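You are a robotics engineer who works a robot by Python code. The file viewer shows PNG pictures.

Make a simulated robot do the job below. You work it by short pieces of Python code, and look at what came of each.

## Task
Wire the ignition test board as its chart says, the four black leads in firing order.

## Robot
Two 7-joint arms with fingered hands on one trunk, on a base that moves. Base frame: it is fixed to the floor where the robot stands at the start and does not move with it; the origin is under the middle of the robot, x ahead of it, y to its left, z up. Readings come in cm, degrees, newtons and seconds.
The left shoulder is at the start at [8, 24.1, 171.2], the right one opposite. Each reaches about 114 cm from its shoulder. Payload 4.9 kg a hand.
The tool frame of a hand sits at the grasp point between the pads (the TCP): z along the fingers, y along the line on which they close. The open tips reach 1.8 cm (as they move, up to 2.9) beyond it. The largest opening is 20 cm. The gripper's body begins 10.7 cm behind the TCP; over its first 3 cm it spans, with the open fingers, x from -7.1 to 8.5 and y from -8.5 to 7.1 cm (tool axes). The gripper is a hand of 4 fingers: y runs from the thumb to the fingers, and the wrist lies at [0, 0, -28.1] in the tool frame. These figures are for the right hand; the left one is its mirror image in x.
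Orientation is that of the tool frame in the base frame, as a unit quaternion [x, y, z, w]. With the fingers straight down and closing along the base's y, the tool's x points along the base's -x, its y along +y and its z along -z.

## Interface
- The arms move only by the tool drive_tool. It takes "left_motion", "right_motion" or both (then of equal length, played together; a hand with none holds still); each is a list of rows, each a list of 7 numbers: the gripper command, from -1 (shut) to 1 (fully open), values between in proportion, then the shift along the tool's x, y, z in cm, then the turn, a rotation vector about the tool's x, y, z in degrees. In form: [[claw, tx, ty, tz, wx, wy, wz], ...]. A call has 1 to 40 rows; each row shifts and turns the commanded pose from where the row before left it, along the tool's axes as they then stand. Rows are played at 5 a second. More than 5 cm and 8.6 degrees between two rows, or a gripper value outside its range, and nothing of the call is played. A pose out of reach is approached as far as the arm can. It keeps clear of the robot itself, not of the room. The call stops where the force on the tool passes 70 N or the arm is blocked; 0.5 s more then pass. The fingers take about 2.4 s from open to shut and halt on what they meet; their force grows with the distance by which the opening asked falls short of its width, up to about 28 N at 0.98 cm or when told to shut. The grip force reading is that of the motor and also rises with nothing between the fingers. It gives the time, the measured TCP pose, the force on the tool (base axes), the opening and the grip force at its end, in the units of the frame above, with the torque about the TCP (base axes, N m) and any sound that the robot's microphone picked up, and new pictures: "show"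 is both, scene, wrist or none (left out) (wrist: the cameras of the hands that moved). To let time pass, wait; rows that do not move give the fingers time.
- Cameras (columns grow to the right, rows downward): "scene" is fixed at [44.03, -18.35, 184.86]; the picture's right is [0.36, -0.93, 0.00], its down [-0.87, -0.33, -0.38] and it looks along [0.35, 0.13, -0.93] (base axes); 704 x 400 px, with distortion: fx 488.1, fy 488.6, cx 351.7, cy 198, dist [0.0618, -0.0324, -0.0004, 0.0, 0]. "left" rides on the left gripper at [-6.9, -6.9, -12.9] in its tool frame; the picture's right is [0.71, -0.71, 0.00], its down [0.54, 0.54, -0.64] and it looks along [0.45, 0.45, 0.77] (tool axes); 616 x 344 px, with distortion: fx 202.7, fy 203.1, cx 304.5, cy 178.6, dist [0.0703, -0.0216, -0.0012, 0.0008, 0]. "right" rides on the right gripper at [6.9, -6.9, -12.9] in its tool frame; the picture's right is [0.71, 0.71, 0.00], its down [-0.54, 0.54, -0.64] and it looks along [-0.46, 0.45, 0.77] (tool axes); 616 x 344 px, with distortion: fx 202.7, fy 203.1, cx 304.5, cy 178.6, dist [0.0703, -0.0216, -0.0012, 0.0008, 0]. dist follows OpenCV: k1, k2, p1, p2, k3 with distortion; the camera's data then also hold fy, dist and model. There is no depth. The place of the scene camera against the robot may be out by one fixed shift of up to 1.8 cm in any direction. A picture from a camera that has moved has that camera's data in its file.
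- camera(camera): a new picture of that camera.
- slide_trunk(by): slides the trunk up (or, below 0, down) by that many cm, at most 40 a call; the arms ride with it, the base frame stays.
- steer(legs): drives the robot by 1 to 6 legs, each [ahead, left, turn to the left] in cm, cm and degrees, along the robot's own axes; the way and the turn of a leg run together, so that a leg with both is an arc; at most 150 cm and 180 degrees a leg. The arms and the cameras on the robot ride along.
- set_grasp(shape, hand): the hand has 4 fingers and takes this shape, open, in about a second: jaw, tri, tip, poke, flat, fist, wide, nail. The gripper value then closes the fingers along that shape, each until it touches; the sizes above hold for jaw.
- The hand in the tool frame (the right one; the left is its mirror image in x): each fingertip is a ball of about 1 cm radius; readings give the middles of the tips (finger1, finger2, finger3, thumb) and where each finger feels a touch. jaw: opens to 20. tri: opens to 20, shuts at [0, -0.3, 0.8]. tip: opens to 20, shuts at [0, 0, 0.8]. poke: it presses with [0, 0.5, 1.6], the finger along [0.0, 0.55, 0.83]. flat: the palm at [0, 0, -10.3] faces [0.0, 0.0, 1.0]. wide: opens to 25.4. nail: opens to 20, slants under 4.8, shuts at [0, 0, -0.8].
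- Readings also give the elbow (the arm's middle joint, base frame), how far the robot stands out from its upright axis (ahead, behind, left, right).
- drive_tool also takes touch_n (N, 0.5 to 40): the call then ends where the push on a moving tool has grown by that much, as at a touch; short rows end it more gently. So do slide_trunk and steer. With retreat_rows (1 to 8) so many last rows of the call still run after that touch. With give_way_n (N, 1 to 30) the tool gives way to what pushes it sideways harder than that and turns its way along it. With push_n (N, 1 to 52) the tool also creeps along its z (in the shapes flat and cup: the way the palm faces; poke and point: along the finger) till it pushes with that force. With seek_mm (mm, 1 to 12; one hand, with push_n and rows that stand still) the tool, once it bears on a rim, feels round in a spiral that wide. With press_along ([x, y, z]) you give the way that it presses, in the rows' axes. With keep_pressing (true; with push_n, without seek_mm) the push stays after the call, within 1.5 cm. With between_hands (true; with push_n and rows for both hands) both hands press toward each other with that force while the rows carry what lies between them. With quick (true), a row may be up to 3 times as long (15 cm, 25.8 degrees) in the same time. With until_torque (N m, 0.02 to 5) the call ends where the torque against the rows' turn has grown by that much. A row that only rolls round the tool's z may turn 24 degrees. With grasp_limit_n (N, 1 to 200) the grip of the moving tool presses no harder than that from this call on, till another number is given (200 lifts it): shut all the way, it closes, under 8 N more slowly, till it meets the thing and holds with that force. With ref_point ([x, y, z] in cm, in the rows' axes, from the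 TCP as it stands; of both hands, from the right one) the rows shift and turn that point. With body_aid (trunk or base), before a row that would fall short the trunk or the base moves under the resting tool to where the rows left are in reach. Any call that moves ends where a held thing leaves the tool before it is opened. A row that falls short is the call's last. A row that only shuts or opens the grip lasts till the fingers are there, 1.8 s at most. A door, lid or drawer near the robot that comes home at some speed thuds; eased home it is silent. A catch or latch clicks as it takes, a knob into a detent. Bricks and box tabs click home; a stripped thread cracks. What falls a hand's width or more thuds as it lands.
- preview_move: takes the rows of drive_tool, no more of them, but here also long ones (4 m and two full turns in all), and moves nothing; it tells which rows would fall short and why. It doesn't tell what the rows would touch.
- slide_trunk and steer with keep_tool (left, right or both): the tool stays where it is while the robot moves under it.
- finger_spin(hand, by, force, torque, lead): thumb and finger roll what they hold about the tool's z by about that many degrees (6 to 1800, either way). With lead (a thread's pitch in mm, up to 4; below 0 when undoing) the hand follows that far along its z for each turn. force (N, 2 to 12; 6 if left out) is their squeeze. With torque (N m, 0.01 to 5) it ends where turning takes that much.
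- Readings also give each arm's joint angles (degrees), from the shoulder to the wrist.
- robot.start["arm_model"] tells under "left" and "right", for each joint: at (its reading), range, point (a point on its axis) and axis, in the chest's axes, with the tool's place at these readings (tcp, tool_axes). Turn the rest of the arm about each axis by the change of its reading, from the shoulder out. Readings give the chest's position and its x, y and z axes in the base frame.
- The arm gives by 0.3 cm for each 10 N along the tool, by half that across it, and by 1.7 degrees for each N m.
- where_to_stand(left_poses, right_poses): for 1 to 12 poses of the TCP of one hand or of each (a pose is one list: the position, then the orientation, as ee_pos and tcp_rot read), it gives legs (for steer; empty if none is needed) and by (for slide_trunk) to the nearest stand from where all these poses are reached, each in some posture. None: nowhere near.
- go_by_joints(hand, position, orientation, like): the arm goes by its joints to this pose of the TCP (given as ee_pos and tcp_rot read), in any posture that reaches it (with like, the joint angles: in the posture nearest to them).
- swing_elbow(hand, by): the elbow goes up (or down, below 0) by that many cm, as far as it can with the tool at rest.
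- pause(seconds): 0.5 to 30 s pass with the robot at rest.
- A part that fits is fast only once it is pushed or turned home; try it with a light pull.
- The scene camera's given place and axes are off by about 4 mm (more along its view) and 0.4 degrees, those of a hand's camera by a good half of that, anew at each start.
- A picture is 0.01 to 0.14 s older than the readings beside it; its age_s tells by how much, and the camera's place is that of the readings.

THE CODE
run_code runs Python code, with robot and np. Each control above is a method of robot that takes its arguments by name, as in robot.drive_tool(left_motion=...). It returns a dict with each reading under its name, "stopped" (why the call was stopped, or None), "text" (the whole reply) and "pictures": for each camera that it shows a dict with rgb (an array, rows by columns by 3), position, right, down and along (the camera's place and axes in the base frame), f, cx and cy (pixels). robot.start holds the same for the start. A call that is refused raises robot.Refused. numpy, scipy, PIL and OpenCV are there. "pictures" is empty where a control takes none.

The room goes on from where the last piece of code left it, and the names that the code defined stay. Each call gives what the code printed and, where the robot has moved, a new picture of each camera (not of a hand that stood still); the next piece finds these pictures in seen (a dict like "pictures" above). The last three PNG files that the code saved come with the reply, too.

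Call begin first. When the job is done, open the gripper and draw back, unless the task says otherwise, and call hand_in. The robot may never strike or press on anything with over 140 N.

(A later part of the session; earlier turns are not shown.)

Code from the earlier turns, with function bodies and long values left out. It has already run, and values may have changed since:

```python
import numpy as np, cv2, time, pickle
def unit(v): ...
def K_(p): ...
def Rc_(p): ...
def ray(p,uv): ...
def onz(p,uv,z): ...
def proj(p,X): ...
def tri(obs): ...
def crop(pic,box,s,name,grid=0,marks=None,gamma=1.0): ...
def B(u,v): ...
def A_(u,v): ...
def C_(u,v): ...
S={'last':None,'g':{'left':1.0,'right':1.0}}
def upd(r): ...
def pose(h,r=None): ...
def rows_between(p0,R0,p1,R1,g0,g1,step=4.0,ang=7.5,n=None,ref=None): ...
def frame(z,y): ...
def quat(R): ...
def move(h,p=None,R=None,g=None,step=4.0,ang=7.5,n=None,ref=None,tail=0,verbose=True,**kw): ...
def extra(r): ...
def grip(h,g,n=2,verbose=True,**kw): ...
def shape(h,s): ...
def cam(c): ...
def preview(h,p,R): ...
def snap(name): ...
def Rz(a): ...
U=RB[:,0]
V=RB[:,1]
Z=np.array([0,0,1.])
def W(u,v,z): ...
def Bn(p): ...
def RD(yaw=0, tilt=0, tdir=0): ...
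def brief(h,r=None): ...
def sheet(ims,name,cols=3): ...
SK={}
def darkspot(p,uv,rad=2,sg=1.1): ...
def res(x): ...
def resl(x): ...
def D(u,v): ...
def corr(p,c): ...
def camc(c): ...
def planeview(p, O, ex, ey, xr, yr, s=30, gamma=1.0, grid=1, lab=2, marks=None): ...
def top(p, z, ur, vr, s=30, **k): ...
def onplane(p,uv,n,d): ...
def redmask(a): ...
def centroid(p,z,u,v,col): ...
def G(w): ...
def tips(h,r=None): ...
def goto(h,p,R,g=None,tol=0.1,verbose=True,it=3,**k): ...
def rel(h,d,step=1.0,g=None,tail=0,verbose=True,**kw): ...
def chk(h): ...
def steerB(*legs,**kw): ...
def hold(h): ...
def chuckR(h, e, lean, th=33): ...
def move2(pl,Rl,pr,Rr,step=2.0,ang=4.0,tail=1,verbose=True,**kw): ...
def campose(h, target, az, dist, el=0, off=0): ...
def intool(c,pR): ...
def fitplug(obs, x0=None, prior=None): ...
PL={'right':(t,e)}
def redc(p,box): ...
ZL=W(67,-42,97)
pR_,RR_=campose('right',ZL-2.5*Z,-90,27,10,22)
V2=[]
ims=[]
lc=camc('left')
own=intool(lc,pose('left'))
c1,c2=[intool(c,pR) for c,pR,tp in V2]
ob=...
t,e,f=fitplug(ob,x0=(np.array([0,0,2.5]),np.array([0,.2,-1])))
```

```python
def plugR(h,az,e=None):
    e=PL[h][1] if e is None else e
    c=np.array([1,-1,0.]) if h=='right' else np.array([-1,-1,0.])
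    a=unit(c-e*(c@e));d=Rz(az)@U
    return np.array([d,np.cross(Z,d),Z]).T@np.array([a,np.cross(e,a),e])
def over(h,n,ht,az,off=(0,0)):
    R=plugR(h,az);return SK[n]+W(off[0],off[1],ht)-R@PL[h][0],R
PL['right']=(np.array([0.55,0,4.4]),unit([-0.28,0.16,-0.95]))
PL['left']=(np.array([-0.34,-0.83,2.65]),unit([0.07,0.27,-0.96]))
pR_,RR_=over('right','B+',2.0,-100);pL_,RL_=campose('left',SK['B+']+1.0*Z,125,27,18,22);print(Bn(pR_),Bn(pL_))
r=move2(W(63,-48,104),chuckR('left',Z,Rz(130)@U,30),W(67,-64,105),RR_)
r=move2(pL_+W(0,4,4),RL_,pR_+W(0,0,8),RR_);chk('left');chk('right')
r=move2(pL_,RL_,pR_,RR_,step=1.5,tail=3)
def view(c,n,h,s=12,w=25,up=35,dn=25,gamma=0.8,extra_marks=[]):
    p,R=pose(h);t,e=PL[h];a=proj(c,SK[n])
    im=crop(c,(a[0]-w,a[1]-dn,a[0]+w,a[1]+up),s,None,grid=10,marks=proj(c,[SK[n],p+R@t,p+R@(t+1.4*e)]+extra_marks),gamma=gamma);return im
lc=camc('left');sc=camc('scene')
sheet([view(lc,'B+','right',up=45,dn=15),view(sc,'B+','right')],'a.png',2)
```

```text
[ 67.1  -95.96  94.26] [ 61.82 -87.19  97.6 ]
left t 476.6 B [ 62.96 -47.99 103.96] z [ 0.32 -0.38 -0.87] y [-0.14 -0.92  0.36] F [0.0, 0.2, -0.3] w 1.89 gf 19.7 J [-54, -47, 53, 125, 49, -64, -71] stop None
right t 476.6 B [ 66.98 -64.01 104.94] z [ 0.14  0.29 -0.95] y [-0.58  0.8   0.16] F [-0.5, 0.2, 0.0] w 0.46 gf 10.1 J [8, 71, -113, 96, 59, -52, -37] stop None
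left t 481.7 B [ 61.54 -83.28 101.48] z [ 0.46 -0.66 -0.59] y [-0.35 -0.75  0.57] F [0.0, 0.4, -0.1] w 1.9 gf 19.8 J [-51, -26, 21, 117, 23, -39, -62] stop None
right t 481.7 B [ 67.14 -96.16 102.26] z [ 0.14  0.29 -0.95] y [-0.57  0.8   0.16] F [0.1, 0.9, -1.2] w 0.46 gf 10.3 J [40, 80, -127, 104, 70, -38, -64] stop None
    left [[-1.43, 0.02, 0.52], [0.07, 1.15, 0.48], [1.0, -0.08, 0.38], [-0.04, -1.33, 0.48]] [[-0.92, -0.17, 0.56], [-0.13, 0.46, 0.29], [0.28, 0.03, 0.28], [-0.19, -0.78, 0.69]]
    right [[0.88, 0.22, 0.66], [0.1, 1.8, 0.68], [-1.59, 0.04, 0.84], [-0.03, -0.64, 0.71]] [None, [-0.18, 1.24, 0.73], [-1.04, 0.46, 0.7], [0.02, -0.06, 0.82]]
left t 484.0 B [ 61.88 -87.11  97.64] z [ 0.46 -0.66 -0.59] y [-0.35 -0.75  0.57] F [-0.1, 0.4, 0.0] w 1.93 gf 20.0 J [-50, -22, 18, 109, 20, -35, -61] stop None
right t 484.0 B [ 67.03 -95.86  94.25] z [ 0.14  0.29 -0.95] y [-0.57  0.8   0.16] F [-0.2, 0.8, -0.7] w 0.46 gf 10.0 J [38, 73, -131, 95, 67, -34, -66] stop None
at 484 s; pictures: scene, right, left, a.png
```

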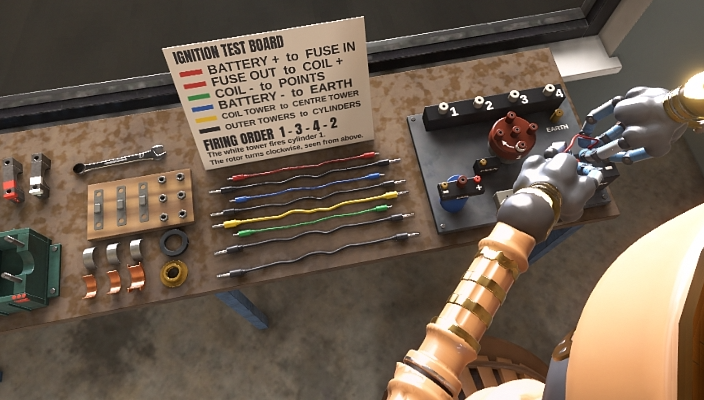

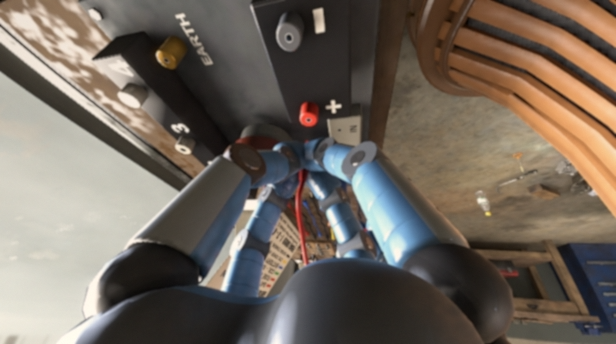

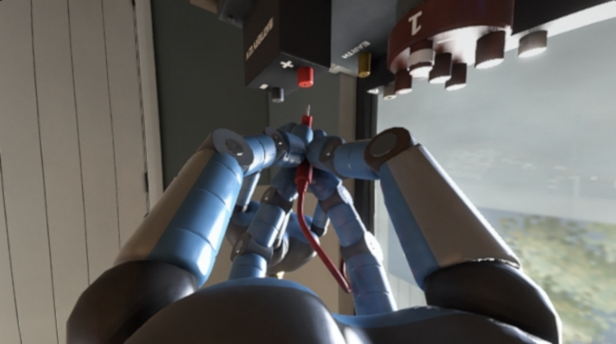

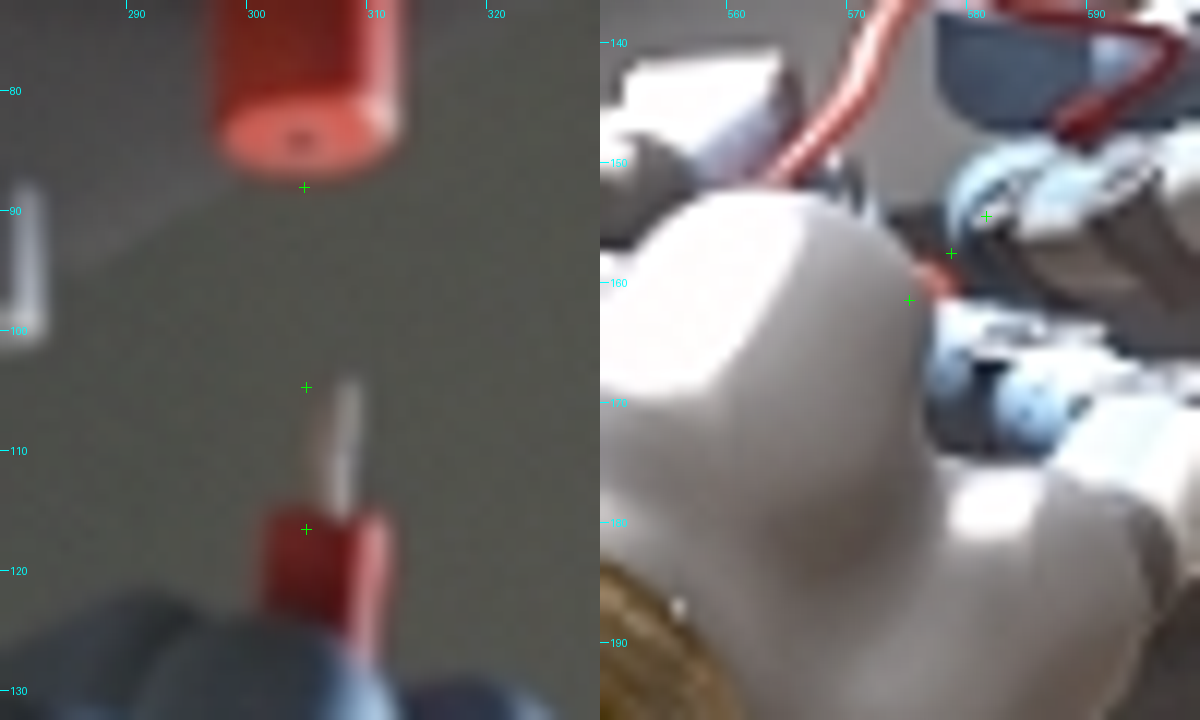

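```python
rc=camc('right')
sheet([crop(rc,(130,10,370,170),4,None,grid=20,marks=proj(rc,[SK[n] for n in('B+','B-','E','c4','c3')])),crop(lc,(260,20,560,120),4,None,grid=20,marks=proj(lc,[SK[n] for n in('B+','B-','E','c4','c3','c2','t1','ctr','tR','tL','tF')]))],'a.png',1)
```

```text
at 484 s; pictures: a.png
```

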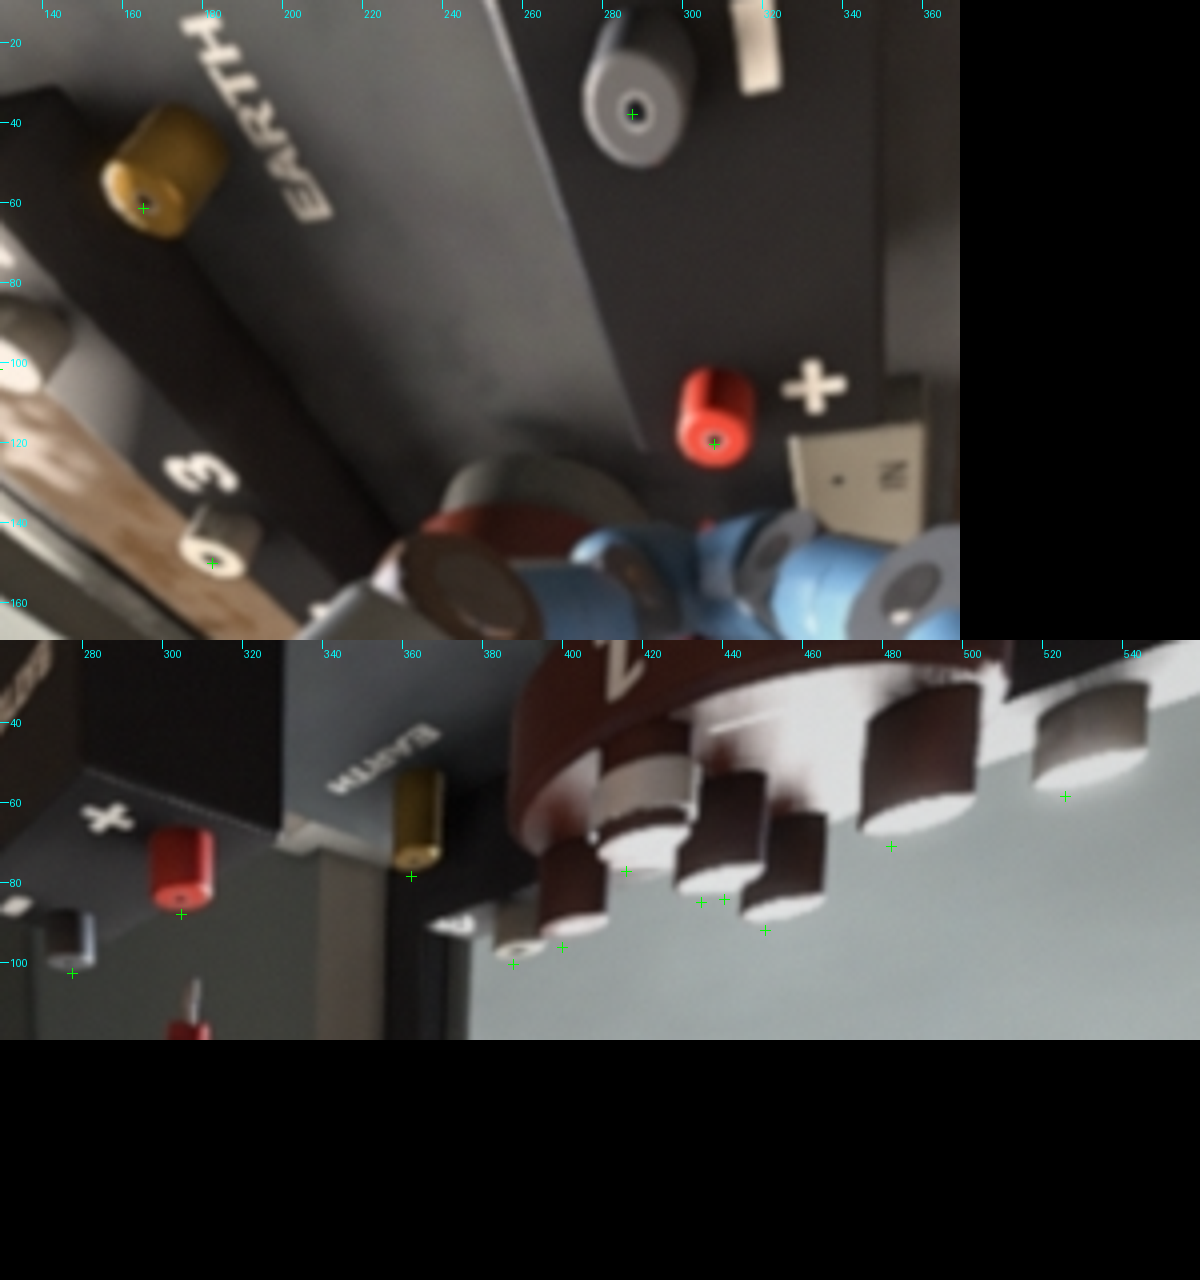

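```python
def adjust(h,az,dt,de=0):
    # the pin tip is seen dt cm farther toward bench azimuth az than modelled; de: tip leans that way by de rad
    p,R=pose(h);d=R.T@(Rz(az)@U);t,e=PL[h];PL[h]=(t+dt*d,unit(e-de*d))
adjust('right',35,0.32,0.07)
pR_,RR_=over('right','B+',0.5,-100)
goto('right',pR_,RR_,step=0.7)
lc=camc('left')
sheet([view(lc,'B+','right',up=35,dn=15,s=14)],'a.png',1)
```

```text
right t 485.5 B [ 67.13 -95.89  92.79] z [ 0.08  0.25 -0.96] y [-0.57  0.8   0.16] F [-0.2, 1.0, 0.8] w 0.46 gf 10.4 J [36, 71, -128, 91, 71, -39, -71] stop None
at 485 s; pictures: scene, right, a.png
```

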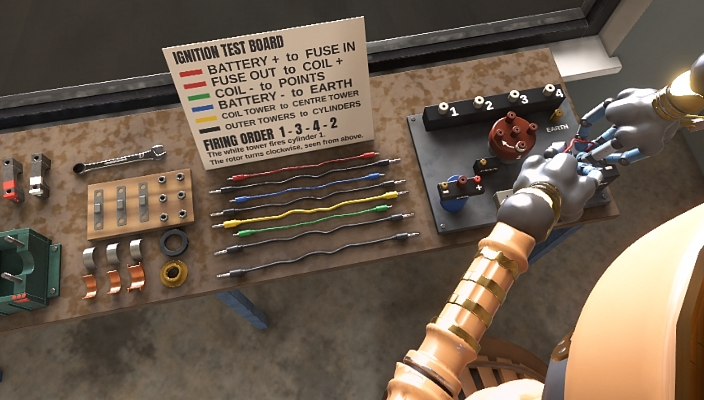

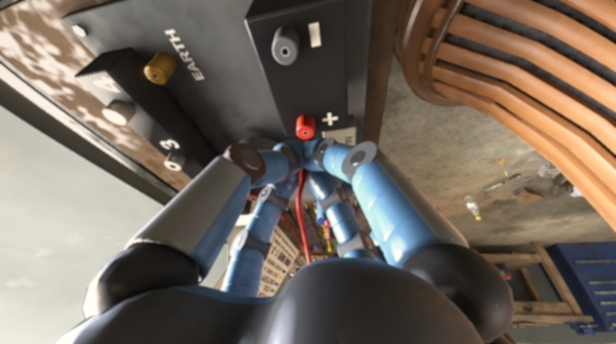

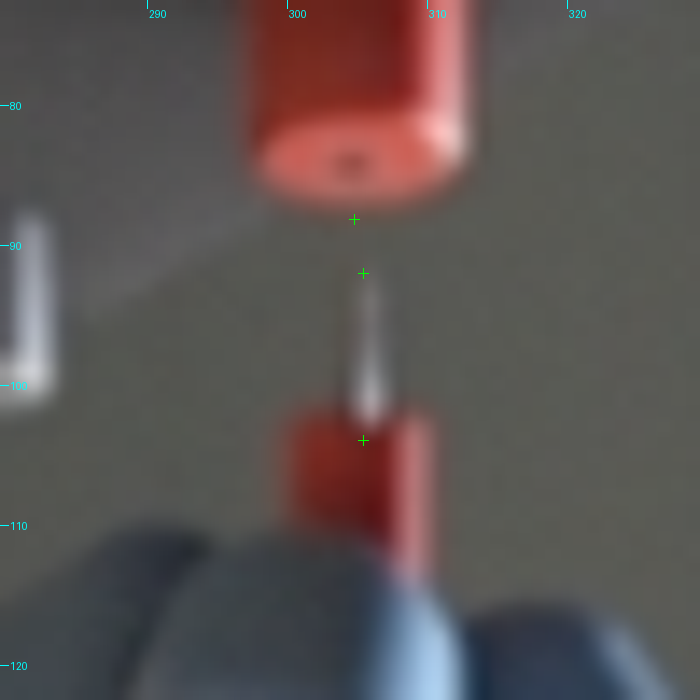

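```python
rc=camc('right');ims=[view(rc,'B+','right',s=10)]
r=rel('right',-0.08*(Rz(35)@U),1,verbose=False)
z0=pose('right')[0][2]
r=rel('right',-1.8*Z,0.1,touch_n=2.5);print(z0-pose('right')[0][2],r['right_moment']);extra(r)
lc=camc('left');rc=camc('right')
ims+=[view(rc,'B+','right',s=10),view(lc,'B+','right',up=35,dn=25,s=10)]
sheet(ims,'a.png',3)
```

```text
right t 489.1 B [ 67.1 -96.   91.8] z [ 0.08  0.25 -0.96] y [-0.57  0.8   0.16] F [0.0, -0.2, 0.5] w 0.46 gf 12.9 J [36, 70, -129, 90, 71, -38, -72] stop stopped in row 12 (right hand): the force on the tool changed by as much as was asked; the commanded pose now lies on the row's line, as far along as the tool got
    [[0.78, 0.2, 0.65], [0.1, 1.8, 0.68], [-1.59, 0.04, 0.84], [-0.03, -0.64, 0.71]] [None, [-0.14, 1.2, 0.74], [-0.99, 0.41, 0.74], [-0.06, -0.12, 0.75]]
1.019999999999996 [0.02, -0.02, 0.01]
   >> stopped in row 12 (right hand): the force on the tool changed by as much as was asked; the commanded pose now lies on the row's line, as far along as the tool got
at 489 s; pictures: scene, right, a.png
```

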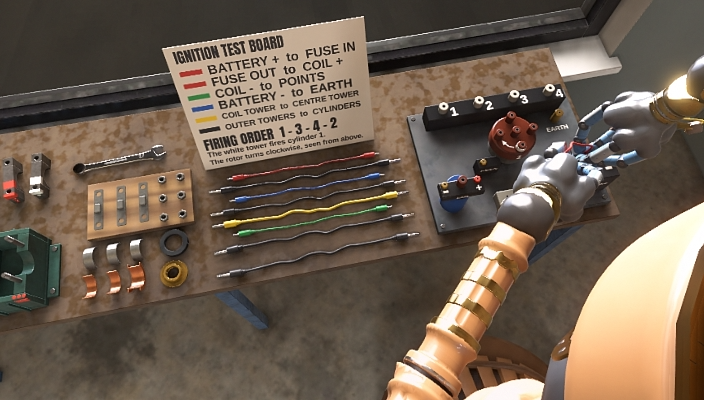

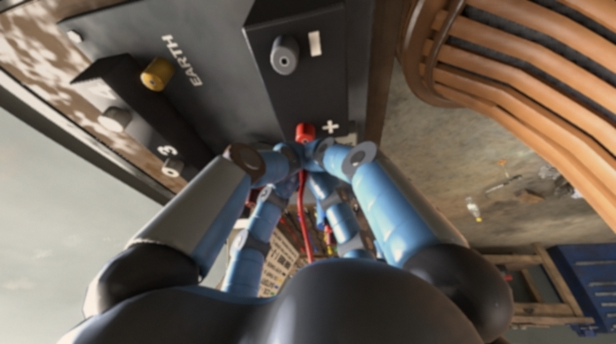

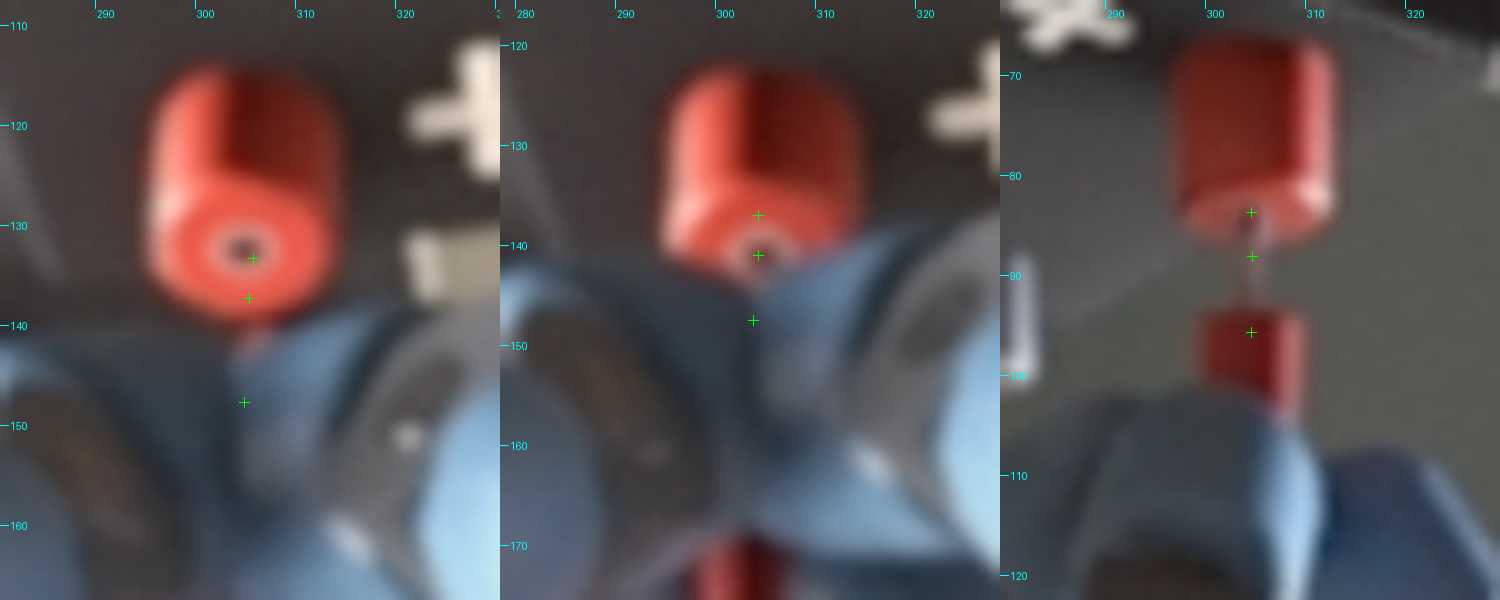

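```python
def seek(h,push=14,mm=4,n=3):
    p0,R=pose(h);g=S['g'][h]
    r=upd(robot.drive_tool(**{h+'_motion':[[g,0,0,0,0,0,0]]*n},push_n=push,seek_mm=mm,press_along=(R.T@(-Z)).tolist()))
    brief(h);extra(r);print('   went',Bn(pose(h)[0]-p0),r[h+'_fingertips'],r.get(h+'_touch'));return r
r=seek('right')
lc=camc('left');rc=camc('right')
sheet([view(rc,'B+','right',s=10),view(lc,'B+','right',up=35,dn=25,s=10)],'a.png',2)
```

```text
right t 494.8 B [ 67.25 -96.12  90.46] z [ 0.05  0.3  -0.95] y [-0.58  0.78  0.22] F [-0.7, -1.1, 1.7] w 0.46 gf 15.1 J [36, 68, -128, 85, 78, -38, -82] stop stopped in row 3 (right hand): it sank and bears again, or is held from two sides; the commanded pose is now the measured one
   >> the right tool went since the first touch: [0.18, 0.05, -0.66]
   >> heard: snap
   >> stopped in row 3 (right hand): it sank and bears again, or is held from two sides; the commanded pose is now the measured one
   went [ 0.15 -0.12 -1.34] [[0.77, 0.35, 0.75], [0.05, 1.9, 0.86], [-1.6, 0.19, 0.77], [0.0, -0.54, 0.69]] [None, [-0.32, 1.25, 0.67], [-1.05, 0.43, 0.67], [0.0, 0.03, 0.76]]
at 495 s; pictures: scene, right, a.png
```

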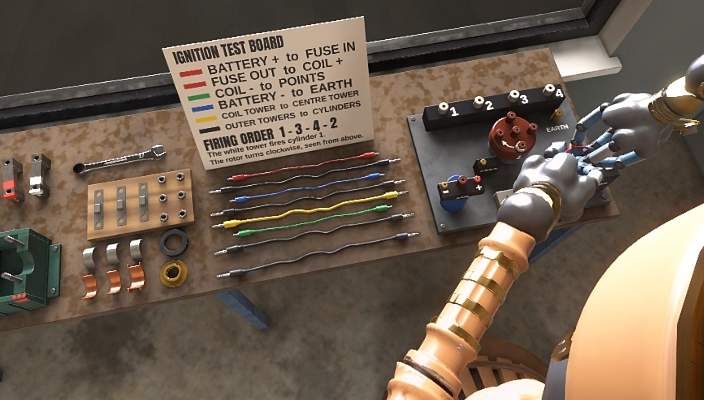

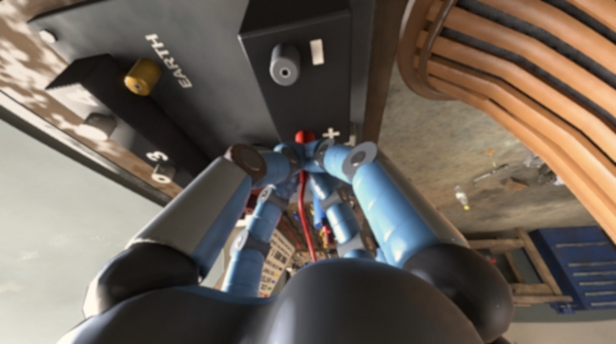

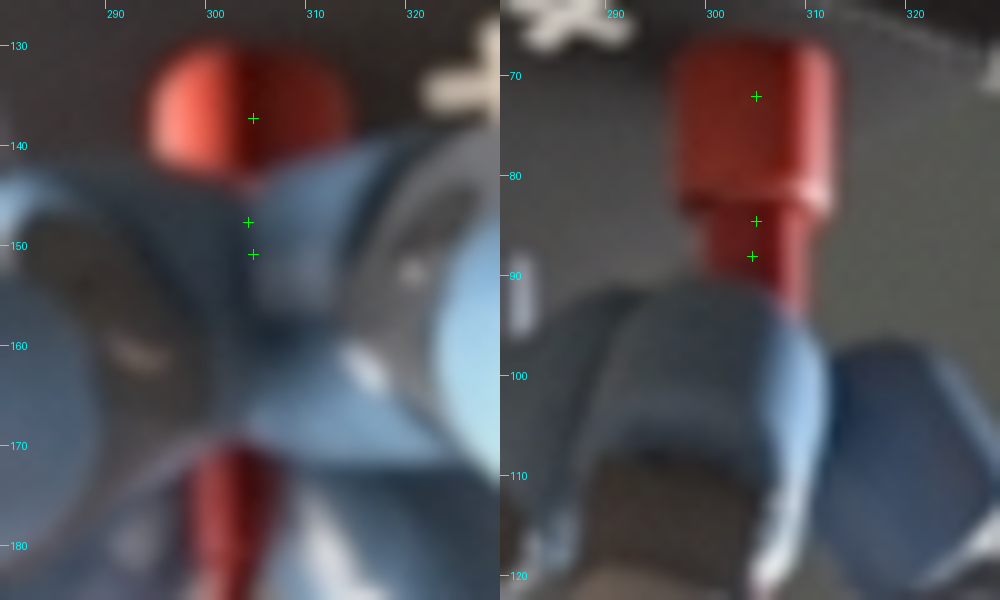

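```python
z0=pose('right')[0][2]
r=rel('right',0.6*Z,0.05,touch_n=3.5);print(pose('right')[0][2]-z0);extra(r)
def press(h,f=10,n=4):
    p0,R=pose(h);g=S['g'][h]
    r=upd(robot.drive_tool(**{h+'_motion':[[g,0,0,0,0,0,0]]*n},push_n=f,press_along=(R.T@(-Z)).tolist()))
    brief(h);extra(r);print('   went',Bn(pose(h)[0]-p0),r.get(h+'_touch'));return r
r=press('right',8)
r=grip('right',G(3.0),grasp_limit_n=200)
r=rel('right',W(0,-0.6,4),1.0)
lc=camc('left');rc=camc('right')
sheet([view(rc,'B+','right',s=7,w=35,up=70),view(lc,'B+','right',up=70,dn=25,s=7,w=35)],'a.png',2)
```

```text
right t 496.8 B [ 67.22 -96.14  90.49] z [ 0.05  0.3  -0.95] y [-0.58  0.78  0.22] F [-0.2, -1.0, -2.2] w 0.46 gf 15.0 J [37, 68, -128, 86, 78, -38, -81] stop stopped in row 7 (right hand): the force on the tool changed by as much as was asked; the commanded pose now lies on the row's line, as far along as the tool got
    [[0.77, 0.35, 0.75], [-0.17, 1.89, 0.85], [-1.65, 0.07, 0.82], [0.03, -0.54, 0.75]] [None, [-0.32, 1.25, 0.67], [-1.0, 0.33, 0.78], [0.08, -0.01, 0.8]]
0.030000000000001137
   >> stopped in row 7 (right hand): the force on the tool changed by as much as was asked; the commanded pose now lies on the row's line, as far along as the tool got
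right t 497.8 B [ 67.37 -96.04  90.53] z [ 0.06  0.3  -0.95] y [-0.58  0.78  0.22] F [-1.4, -0.3, 9.7] w 0.41 gf 14.7 J [37, 68, -127, 85, 79, -38, -82] stop None
   went [0.14 0.1  0.04] [None, [-0.32, 1.3, 0.65], [-1.05, 0.41, 0.71], [-0.03, -0.02, 0.78]]
right w 3.06 gf 0.1 [[2.47, -0.02, 0.87], [0.01, 2.45, 0.76], [-2.46, 0.09, 0.83], [0.05, -2.48, 0.77]] [('left_touch', [[-0.99, -0.07, 0.58], [-0.04, 0.45, 0.3], [0.33, -0.13, 0.4], [-0.23, -0.83, 0.63]])] [-0.6, 0.1, 0.4] None
right t 501.8 B [ 67.15 -96.83  94.15] z [ 0.06  0.3  -0.95] y [-0.58  0.78  0.21] F [-0.3, 0.0, -0.2] w 3.05 gf 0.1 J [39, 71, -126, 90, 78, -40, -80] stop None
    [[2.47, -0.02, 0.87], [0.01, 2.45, 0.76], [-2.46, 0.09, 0.83], [0.05, -2.48, 0.77]] None
at 502 s; pictures: scene, right, a.png
```

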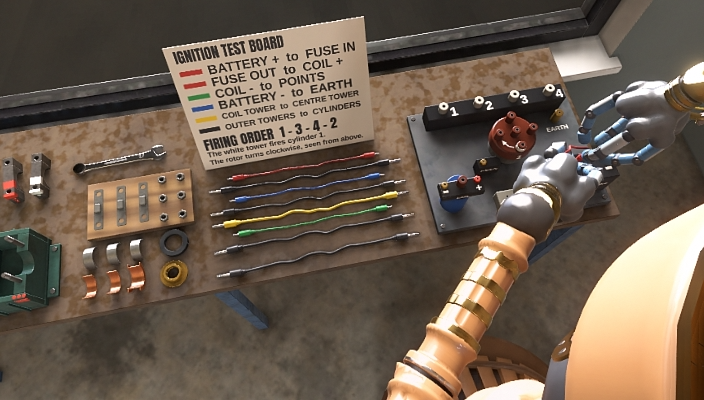

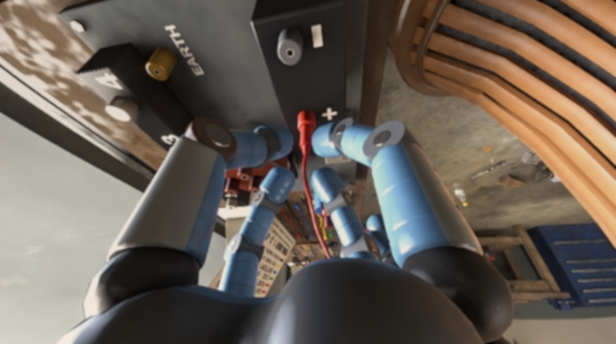

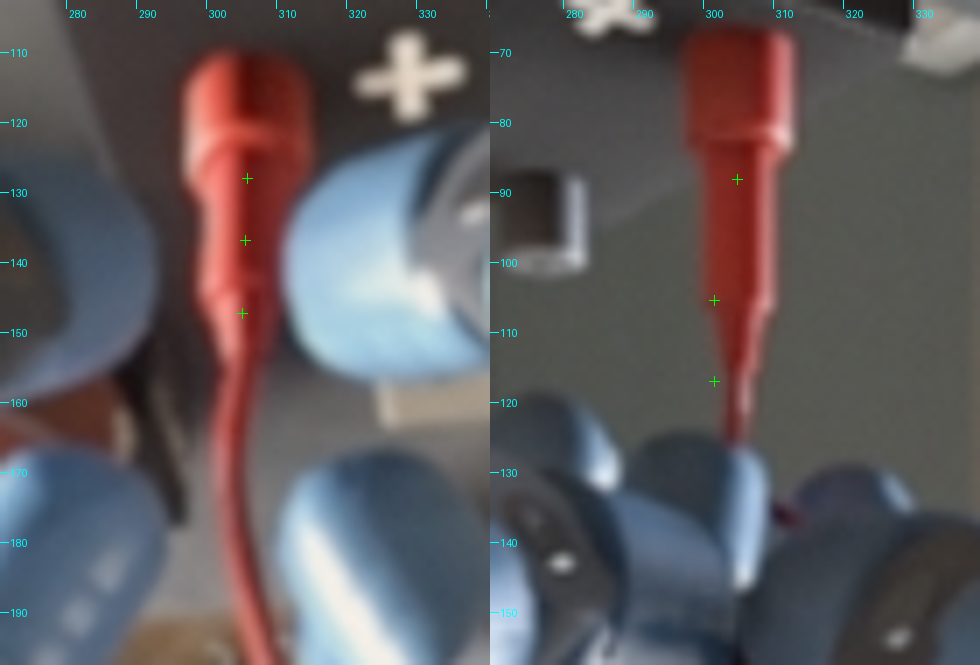

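```python
r=move('right',W(67,-99,97),None,g=G(6),step=1.5)
r=move('right',W(64,-108,102),chuckR('right',Z,Rz(-110)@U,25),step=2)
pv_,Rv_=campose('right',SK['IN']+0.5*Z,-140,27,8,22);print(Bn(pv_))
r=move('right',pv_+W(-2,-4,8),Rv_,g=G(3))
pL_,RL_=over('left','IN',1.5,135)
r=move('left',W(63,-84,94),RL_,step=1.5,ang=4);chk('left')
r=move('right',pv_,Rv_,tail=2)
goto('left',pL_,RL_,step=1.2);chk('left')
lc=camc('left');rc=camc('right')
sheet([view(rc,'IN','left',up=40,dn=15,s=12),view(lc,'IN','left',up=40,dn=15,s=12)],'a.png',2)
```

```text
right t 502.8 B [ 67.07 -98.87  97.  ] z [ 0.06  0.3  -0.95] y [-0.58  0.78  0.21] F [0.2, 0.2, -0.2] w 5.94 gf 0.1 J [41, 74, -126, 94, 80, -41, -81] stop None
right t 504.6 B [  63.93 -108.01  101.96] z [ 0.15  0.4  -0.9 ] y [-0.45  0.84  0.3 ] F [0.4, -0.1, -0.7] w 5.95 gf 0.1 J [58, 77, -126, 101, 87, -37, -87] stop None
[ 56.3  -93.5   88.57]
right t 511.0 B [ 54.36 -97.55  96.67] z [ 0.69  0.58 -0.44] y [-0.22  0.74  0.63] F [0.3, 0.7, -0.2] w 3.0 gf 0.0 J [66, -28, -23, 104, 52, -90, -147] stop None
left t 513.7 B [ 62.88 -84.02  94.11] z [ 0.06 -0.27 -0.96] y [-0.02 -0.96  0.27] F [1.0, 0.6, 0.6] w 1.84 gf 19.7 J [-47, -2, 25, 102, 11, -88, -55] stop None
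    left [[-1.44, 0.09, 0.64], [0.02, 1.13, 0.37], [1.0, -0.08, 0.39], [-0.04, -1.48, 0.56]] [[-0.85, -0.03, 0.62], [-0.14, 0.5, 0.32], [0.24, -0.12, 0.46], [-0.08, -0.69, 0.59]]
right t 515.7 B [ 56.42 -93.34  88.55] z [ 0.68  0.58 -0.44] y [-0.22  0.74  0.64] F [-0.6, 0.3, 0.2] w 3.0 gf 0.1 J [66, -26, -26, 90, 53, -80, -155] stop None
left t 518.5 B [ 64.85 -86.6   85.49] z [ 0.06 -0.27 -0.96] y [-0.02 -0.96  0.27] F [0.5, 1.3, -1.0] w 1.83 gf 20.2 J [-46, 2, 24, 86, 10, -76, -58] stop None
    left [[-1.44, 0.09, 0.64], [0.02, 1.13, 0.37], [1.0, -0.08, 0.39], [-0.04, -1.48, 0.56]] [[-0.84, 0.0, 0.65], [-0.09, 0.51, 0.33], [0.31, -0.11, 0.39], [-0.12, -0.68, 0.63]]
at 519 s; pictures: scene, right, left, a.png
```

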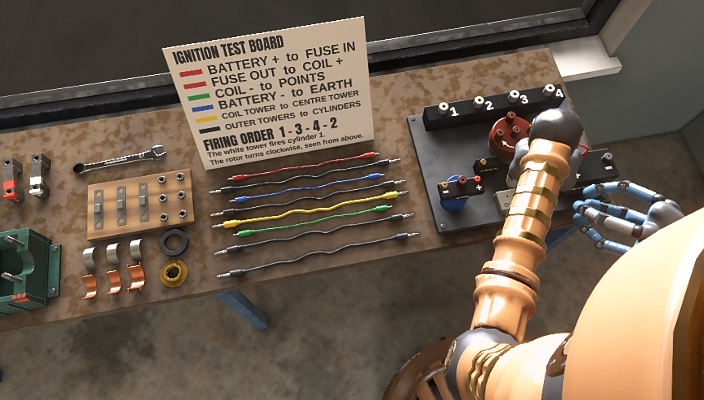

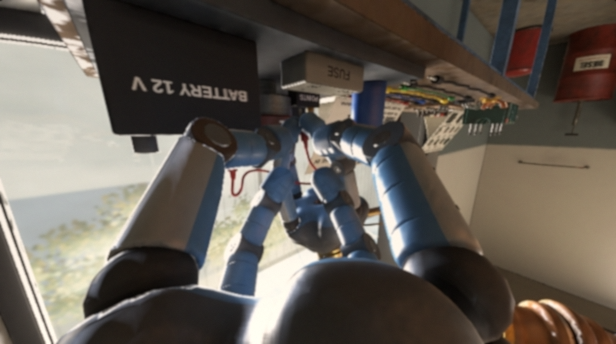

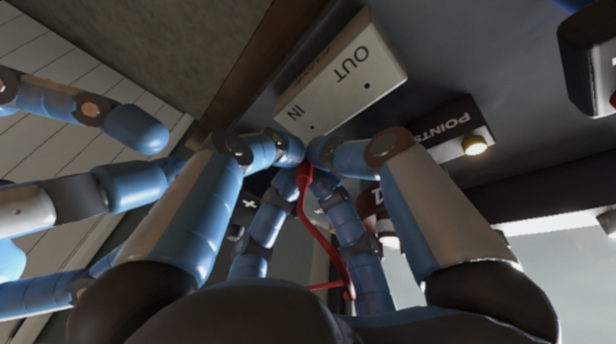

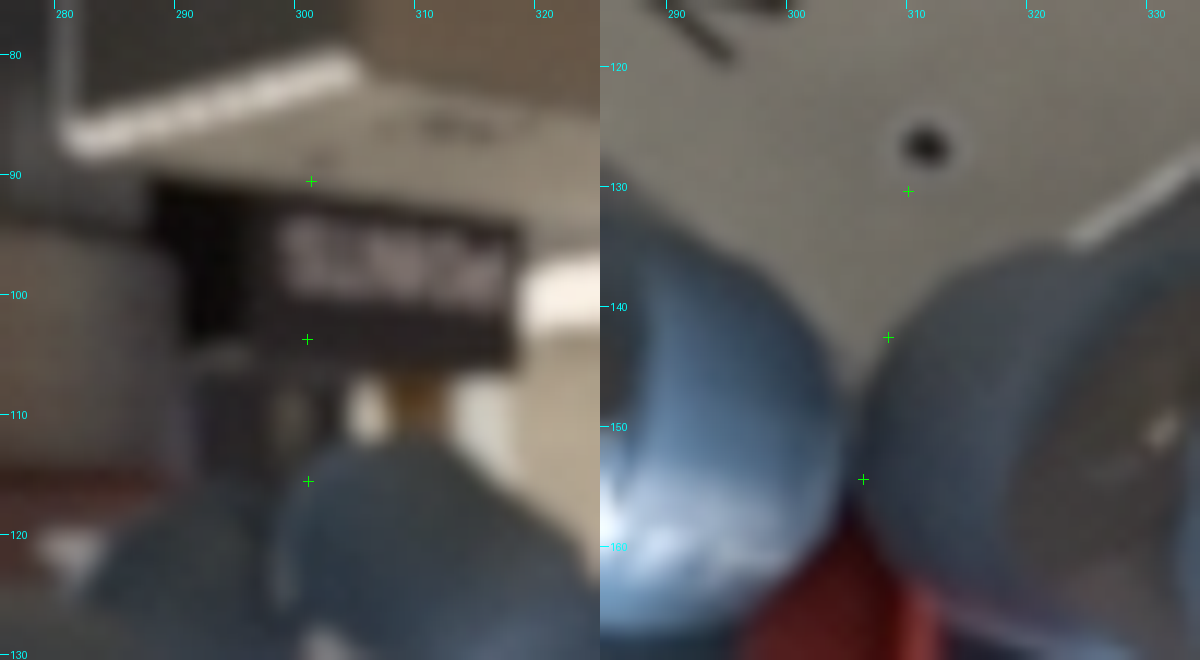

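```python
d=0.24*(Rz(130)@U)+0.15*(Rz(45)@U)
r=rel('left',d-1.4*Z,0.5,tail=2)
lc=camc('left');rc=camc('right')
ims=[view(rc,'IN','left',up=30,dn=15,s=12,gamma=0.6),view(lc,'IN','left',up=30,dn=15,s=12)]
sheet(ims,'a.png',2)
```

```text
left t 519.6 B [ 64.82 -86.29  84.03] z [ 0.06 -0.27 -0.96] y [-0.03 -0.96  0.27] F [0.1, -0.2, -0.6] w 1.83 gf 19.9 J [-46, 2, 24, 84, 10, -74, -59] stop None
    [[-1.44, 0.09, 0.64], [0.02, 1.13, 0.37], [1.0, -0.08, 0.39], [-0.04, -1.48, 0.56]] [[-0.95, -0.04, 0.64], [-0.07, 0.57, 0.31], [0.34, -0.15, 0.43], [-0.13, -0.71, 0.58]]
at 520 s; pictures: scene, left, a.png
```

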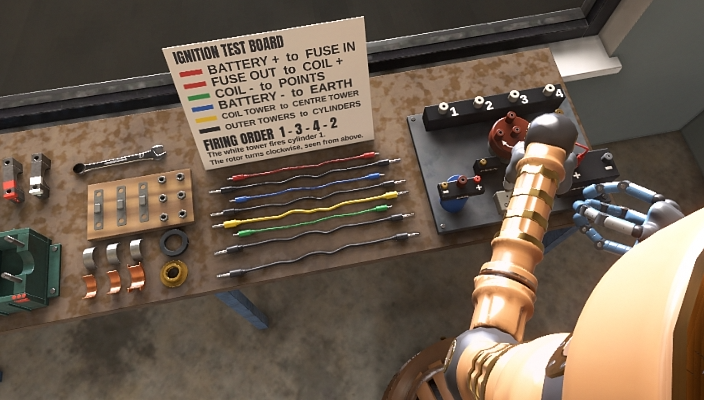

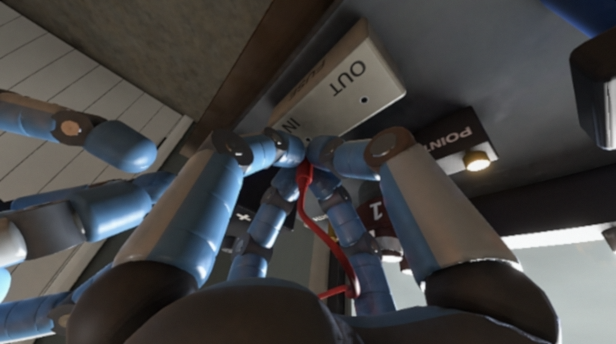

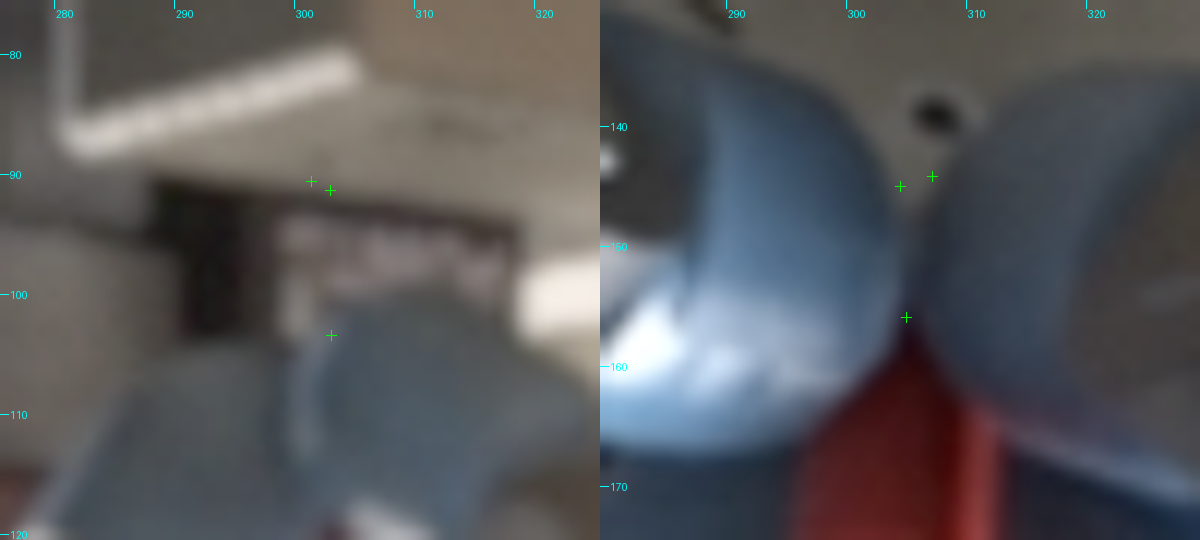

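```python
r=rel('left',0.1*(Rz(130)@U),1,verbose=False)
z0=pose('left')[0][2]
r=rel('left',-1.8*Z,0.1,touch_n=2.5);print(z0-pose('left')[0][2]);extra(r)
rc=camc('right');ims=[view(rc,'IN','left',up=30,dn=15,s=12,gamma=0.6)]
r=seek('left',push=14,mm=4)
rc=camc('right');ims+=[view(rc,'IN','left',up=30,dn=15,s=12,gamma=0.6)]
sheet(ims,'a.png',2)
```

```text
left t 523.1 B [ 64.71 -86.02  83.18] z [ 0.06 -0.27 -0.96] y [-0.03 -0.96  0.27] F [0.2, -0.2, 0.1] w 1.83 gf 19.6 J [-45, 2, 24, 82, 10, -73, -59] stop stopped in row 13 (left hand): the force on the tool changed by as much as was asked; the commanded pose now lies on the row's line, as far along as the tool got
    [[-1.44, 0.09, 0.64], [0.02, 1.13, 0.37], [1.0, -0.08, 0.39], [-0.04, -1.48, 0.56]] [[-0.92, 0.0, 0.57], [-0.17, 0.52, 0.31], [0.3, -0.11, 0.4], [-0.14, -0.74, 0.61]]
0.9099999999999966
   >> stopped in row 13 (left hand): the force on the tool changed by as much as was asked; the commanded pose now lies on the row's line, as far along as the tool got
left t 540.0 B [ 64.69 -86.04  82.77] z [ 0.05 -0.26 -0.96] y [-0.02 -0.97  0.26] F [-2.3, 2.6, 4.8] w 1.79 gf 27.9 J [-44, 3, 23, 81, 9, -73, -59] stop None
   >> the left tool went since the first touch: [-0.05, 0.09, -0.16]
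   went [-0.02 -0.02 -0.41] [[-1.53, 0.44, 0.59], [0.29, 1.0, 0.29], [0.99, -0.23, 0.23], [0.02, -1.4, 0.56]] [[-0.9, 0.22, 0.5], [0.01, 0.51, 0.38], [0.26, -0.07, 0.28], [-0.19, -0.62, 0.55]]
at 540 s; pictures: scene, left, a.png
```

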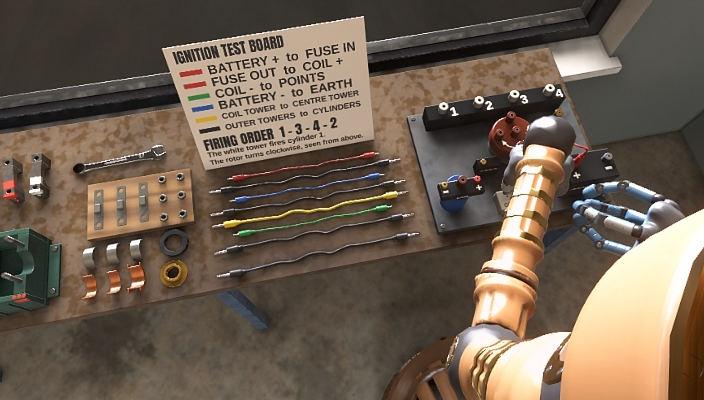

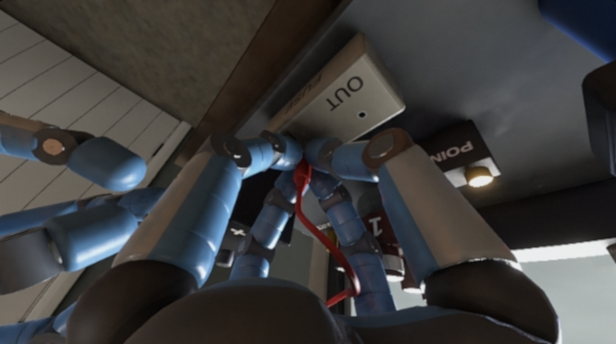

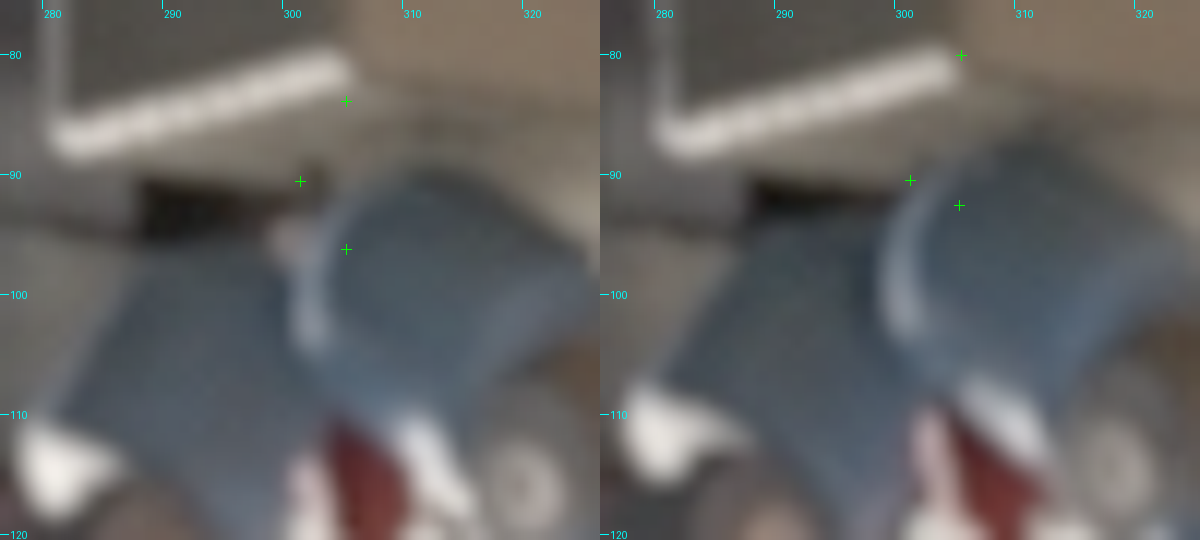

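```python
r=rel('left',0.15*Z,1,tail=3);print(r.get('left_mean force'))
r=grip('left',G(1.9),n=3)
lc=camc('left');rc=camc('right');ims=[crop(rc,(280,75,335,150),8,None,gamma=0.6,grid=10),crop(lc,(275,125,335,200),8,None,gamma=0.7,grid=10)]
sheet(ims,'a.png',2)
```

```text
left t 541.1 B [ 64.67 -86.02  82.79] z [ 0.06 -0.26 -0.96] y [-0.02 -0.97  0.26] F [-0.3, 0.4, 2.8] w 1.82 gf 27.8 J [-44, 3, 23, 81, 9, -73, -59] stop None
    [[-1.53, 0.44, 0.59], [0.29, 1.0, 0.29], [0.99, -0.23, 0.23], [0.02, -1.4, 0.56]] [[-0.87, 0.15, 0.49], [-0.06, 0.49, 0.36], [0.24, -0.12, 0.29], [-0.2, -0.62, 0.47]]
[-0.29, 0.62, 3.16]
left w 2.0 gf 0.1 [[-1.87, -0.03, 0.79], [0.08, 2.06, 0.81], [2.01, 0.02, 0.82], [0.0, -1.69, 0.65]] [('left_touch', [None, None, None, [-0.63, -1.72, 1.83]])] [0.5, -2.4, 3.6] None
at 542 s; pictures: scene, a.png
```

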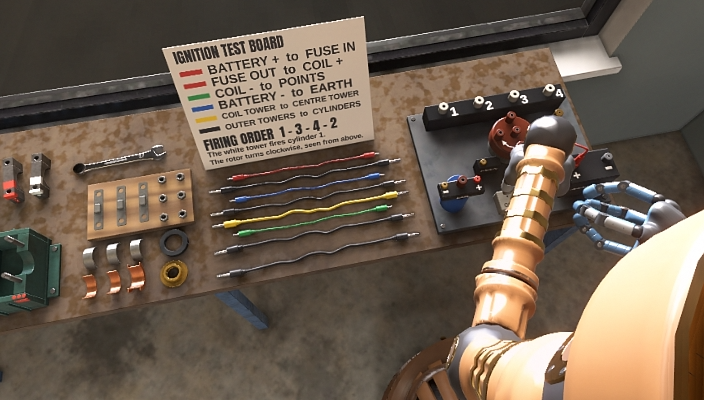

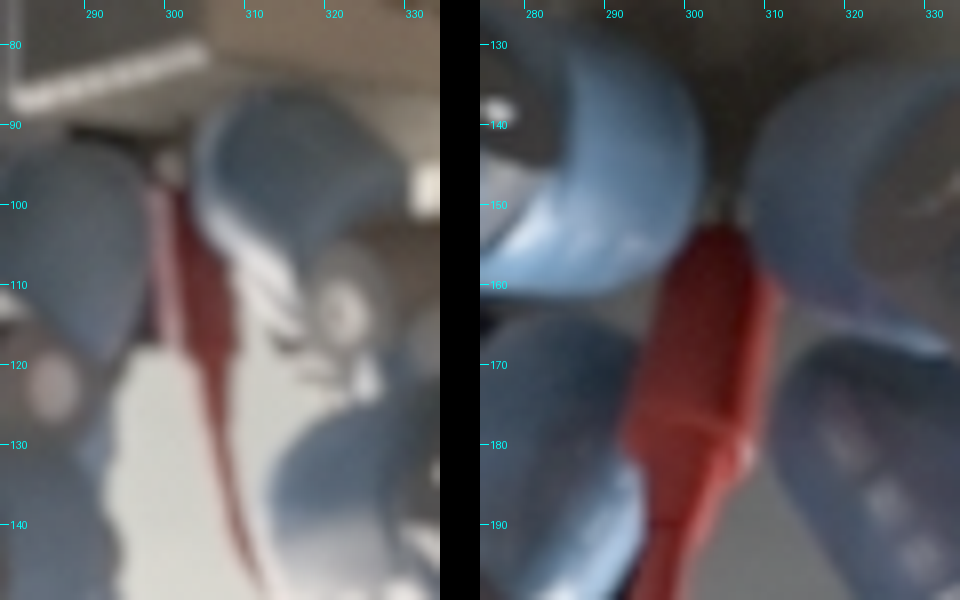

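```python
r=rel('left',1.5*Z+0.1*(Rz(130)@U),0.3,tail=2)
lc=camc('left');rc=camc('right');ims=[crop(rc,(280,75,335,150),8,None,gamma=0.6,grid=10),crop(lc,(275,120,335,195),8,None,gamma=0.7,grid=10)]
sheet(ims,'a.png',2)
```

```text
left t 544.2 B [ 64.74 -85.99  84.34] z [ 0.06 -0.26 -0.96] y [-0.02 -0.97  0.26] F [1.3, 0.6, -0.2] w 1.97 gf 0.1 J [-44, 2, 22, 84, 9, -75, -58] stop None
    [[-1.87, -0.03, 0.79], [0.08, 2.06, 0.81], [1.95, 0.04, 0.87], [0.04, -2.05, 0.8]] None
at 544 s; pictures: scene, left, a.png
```

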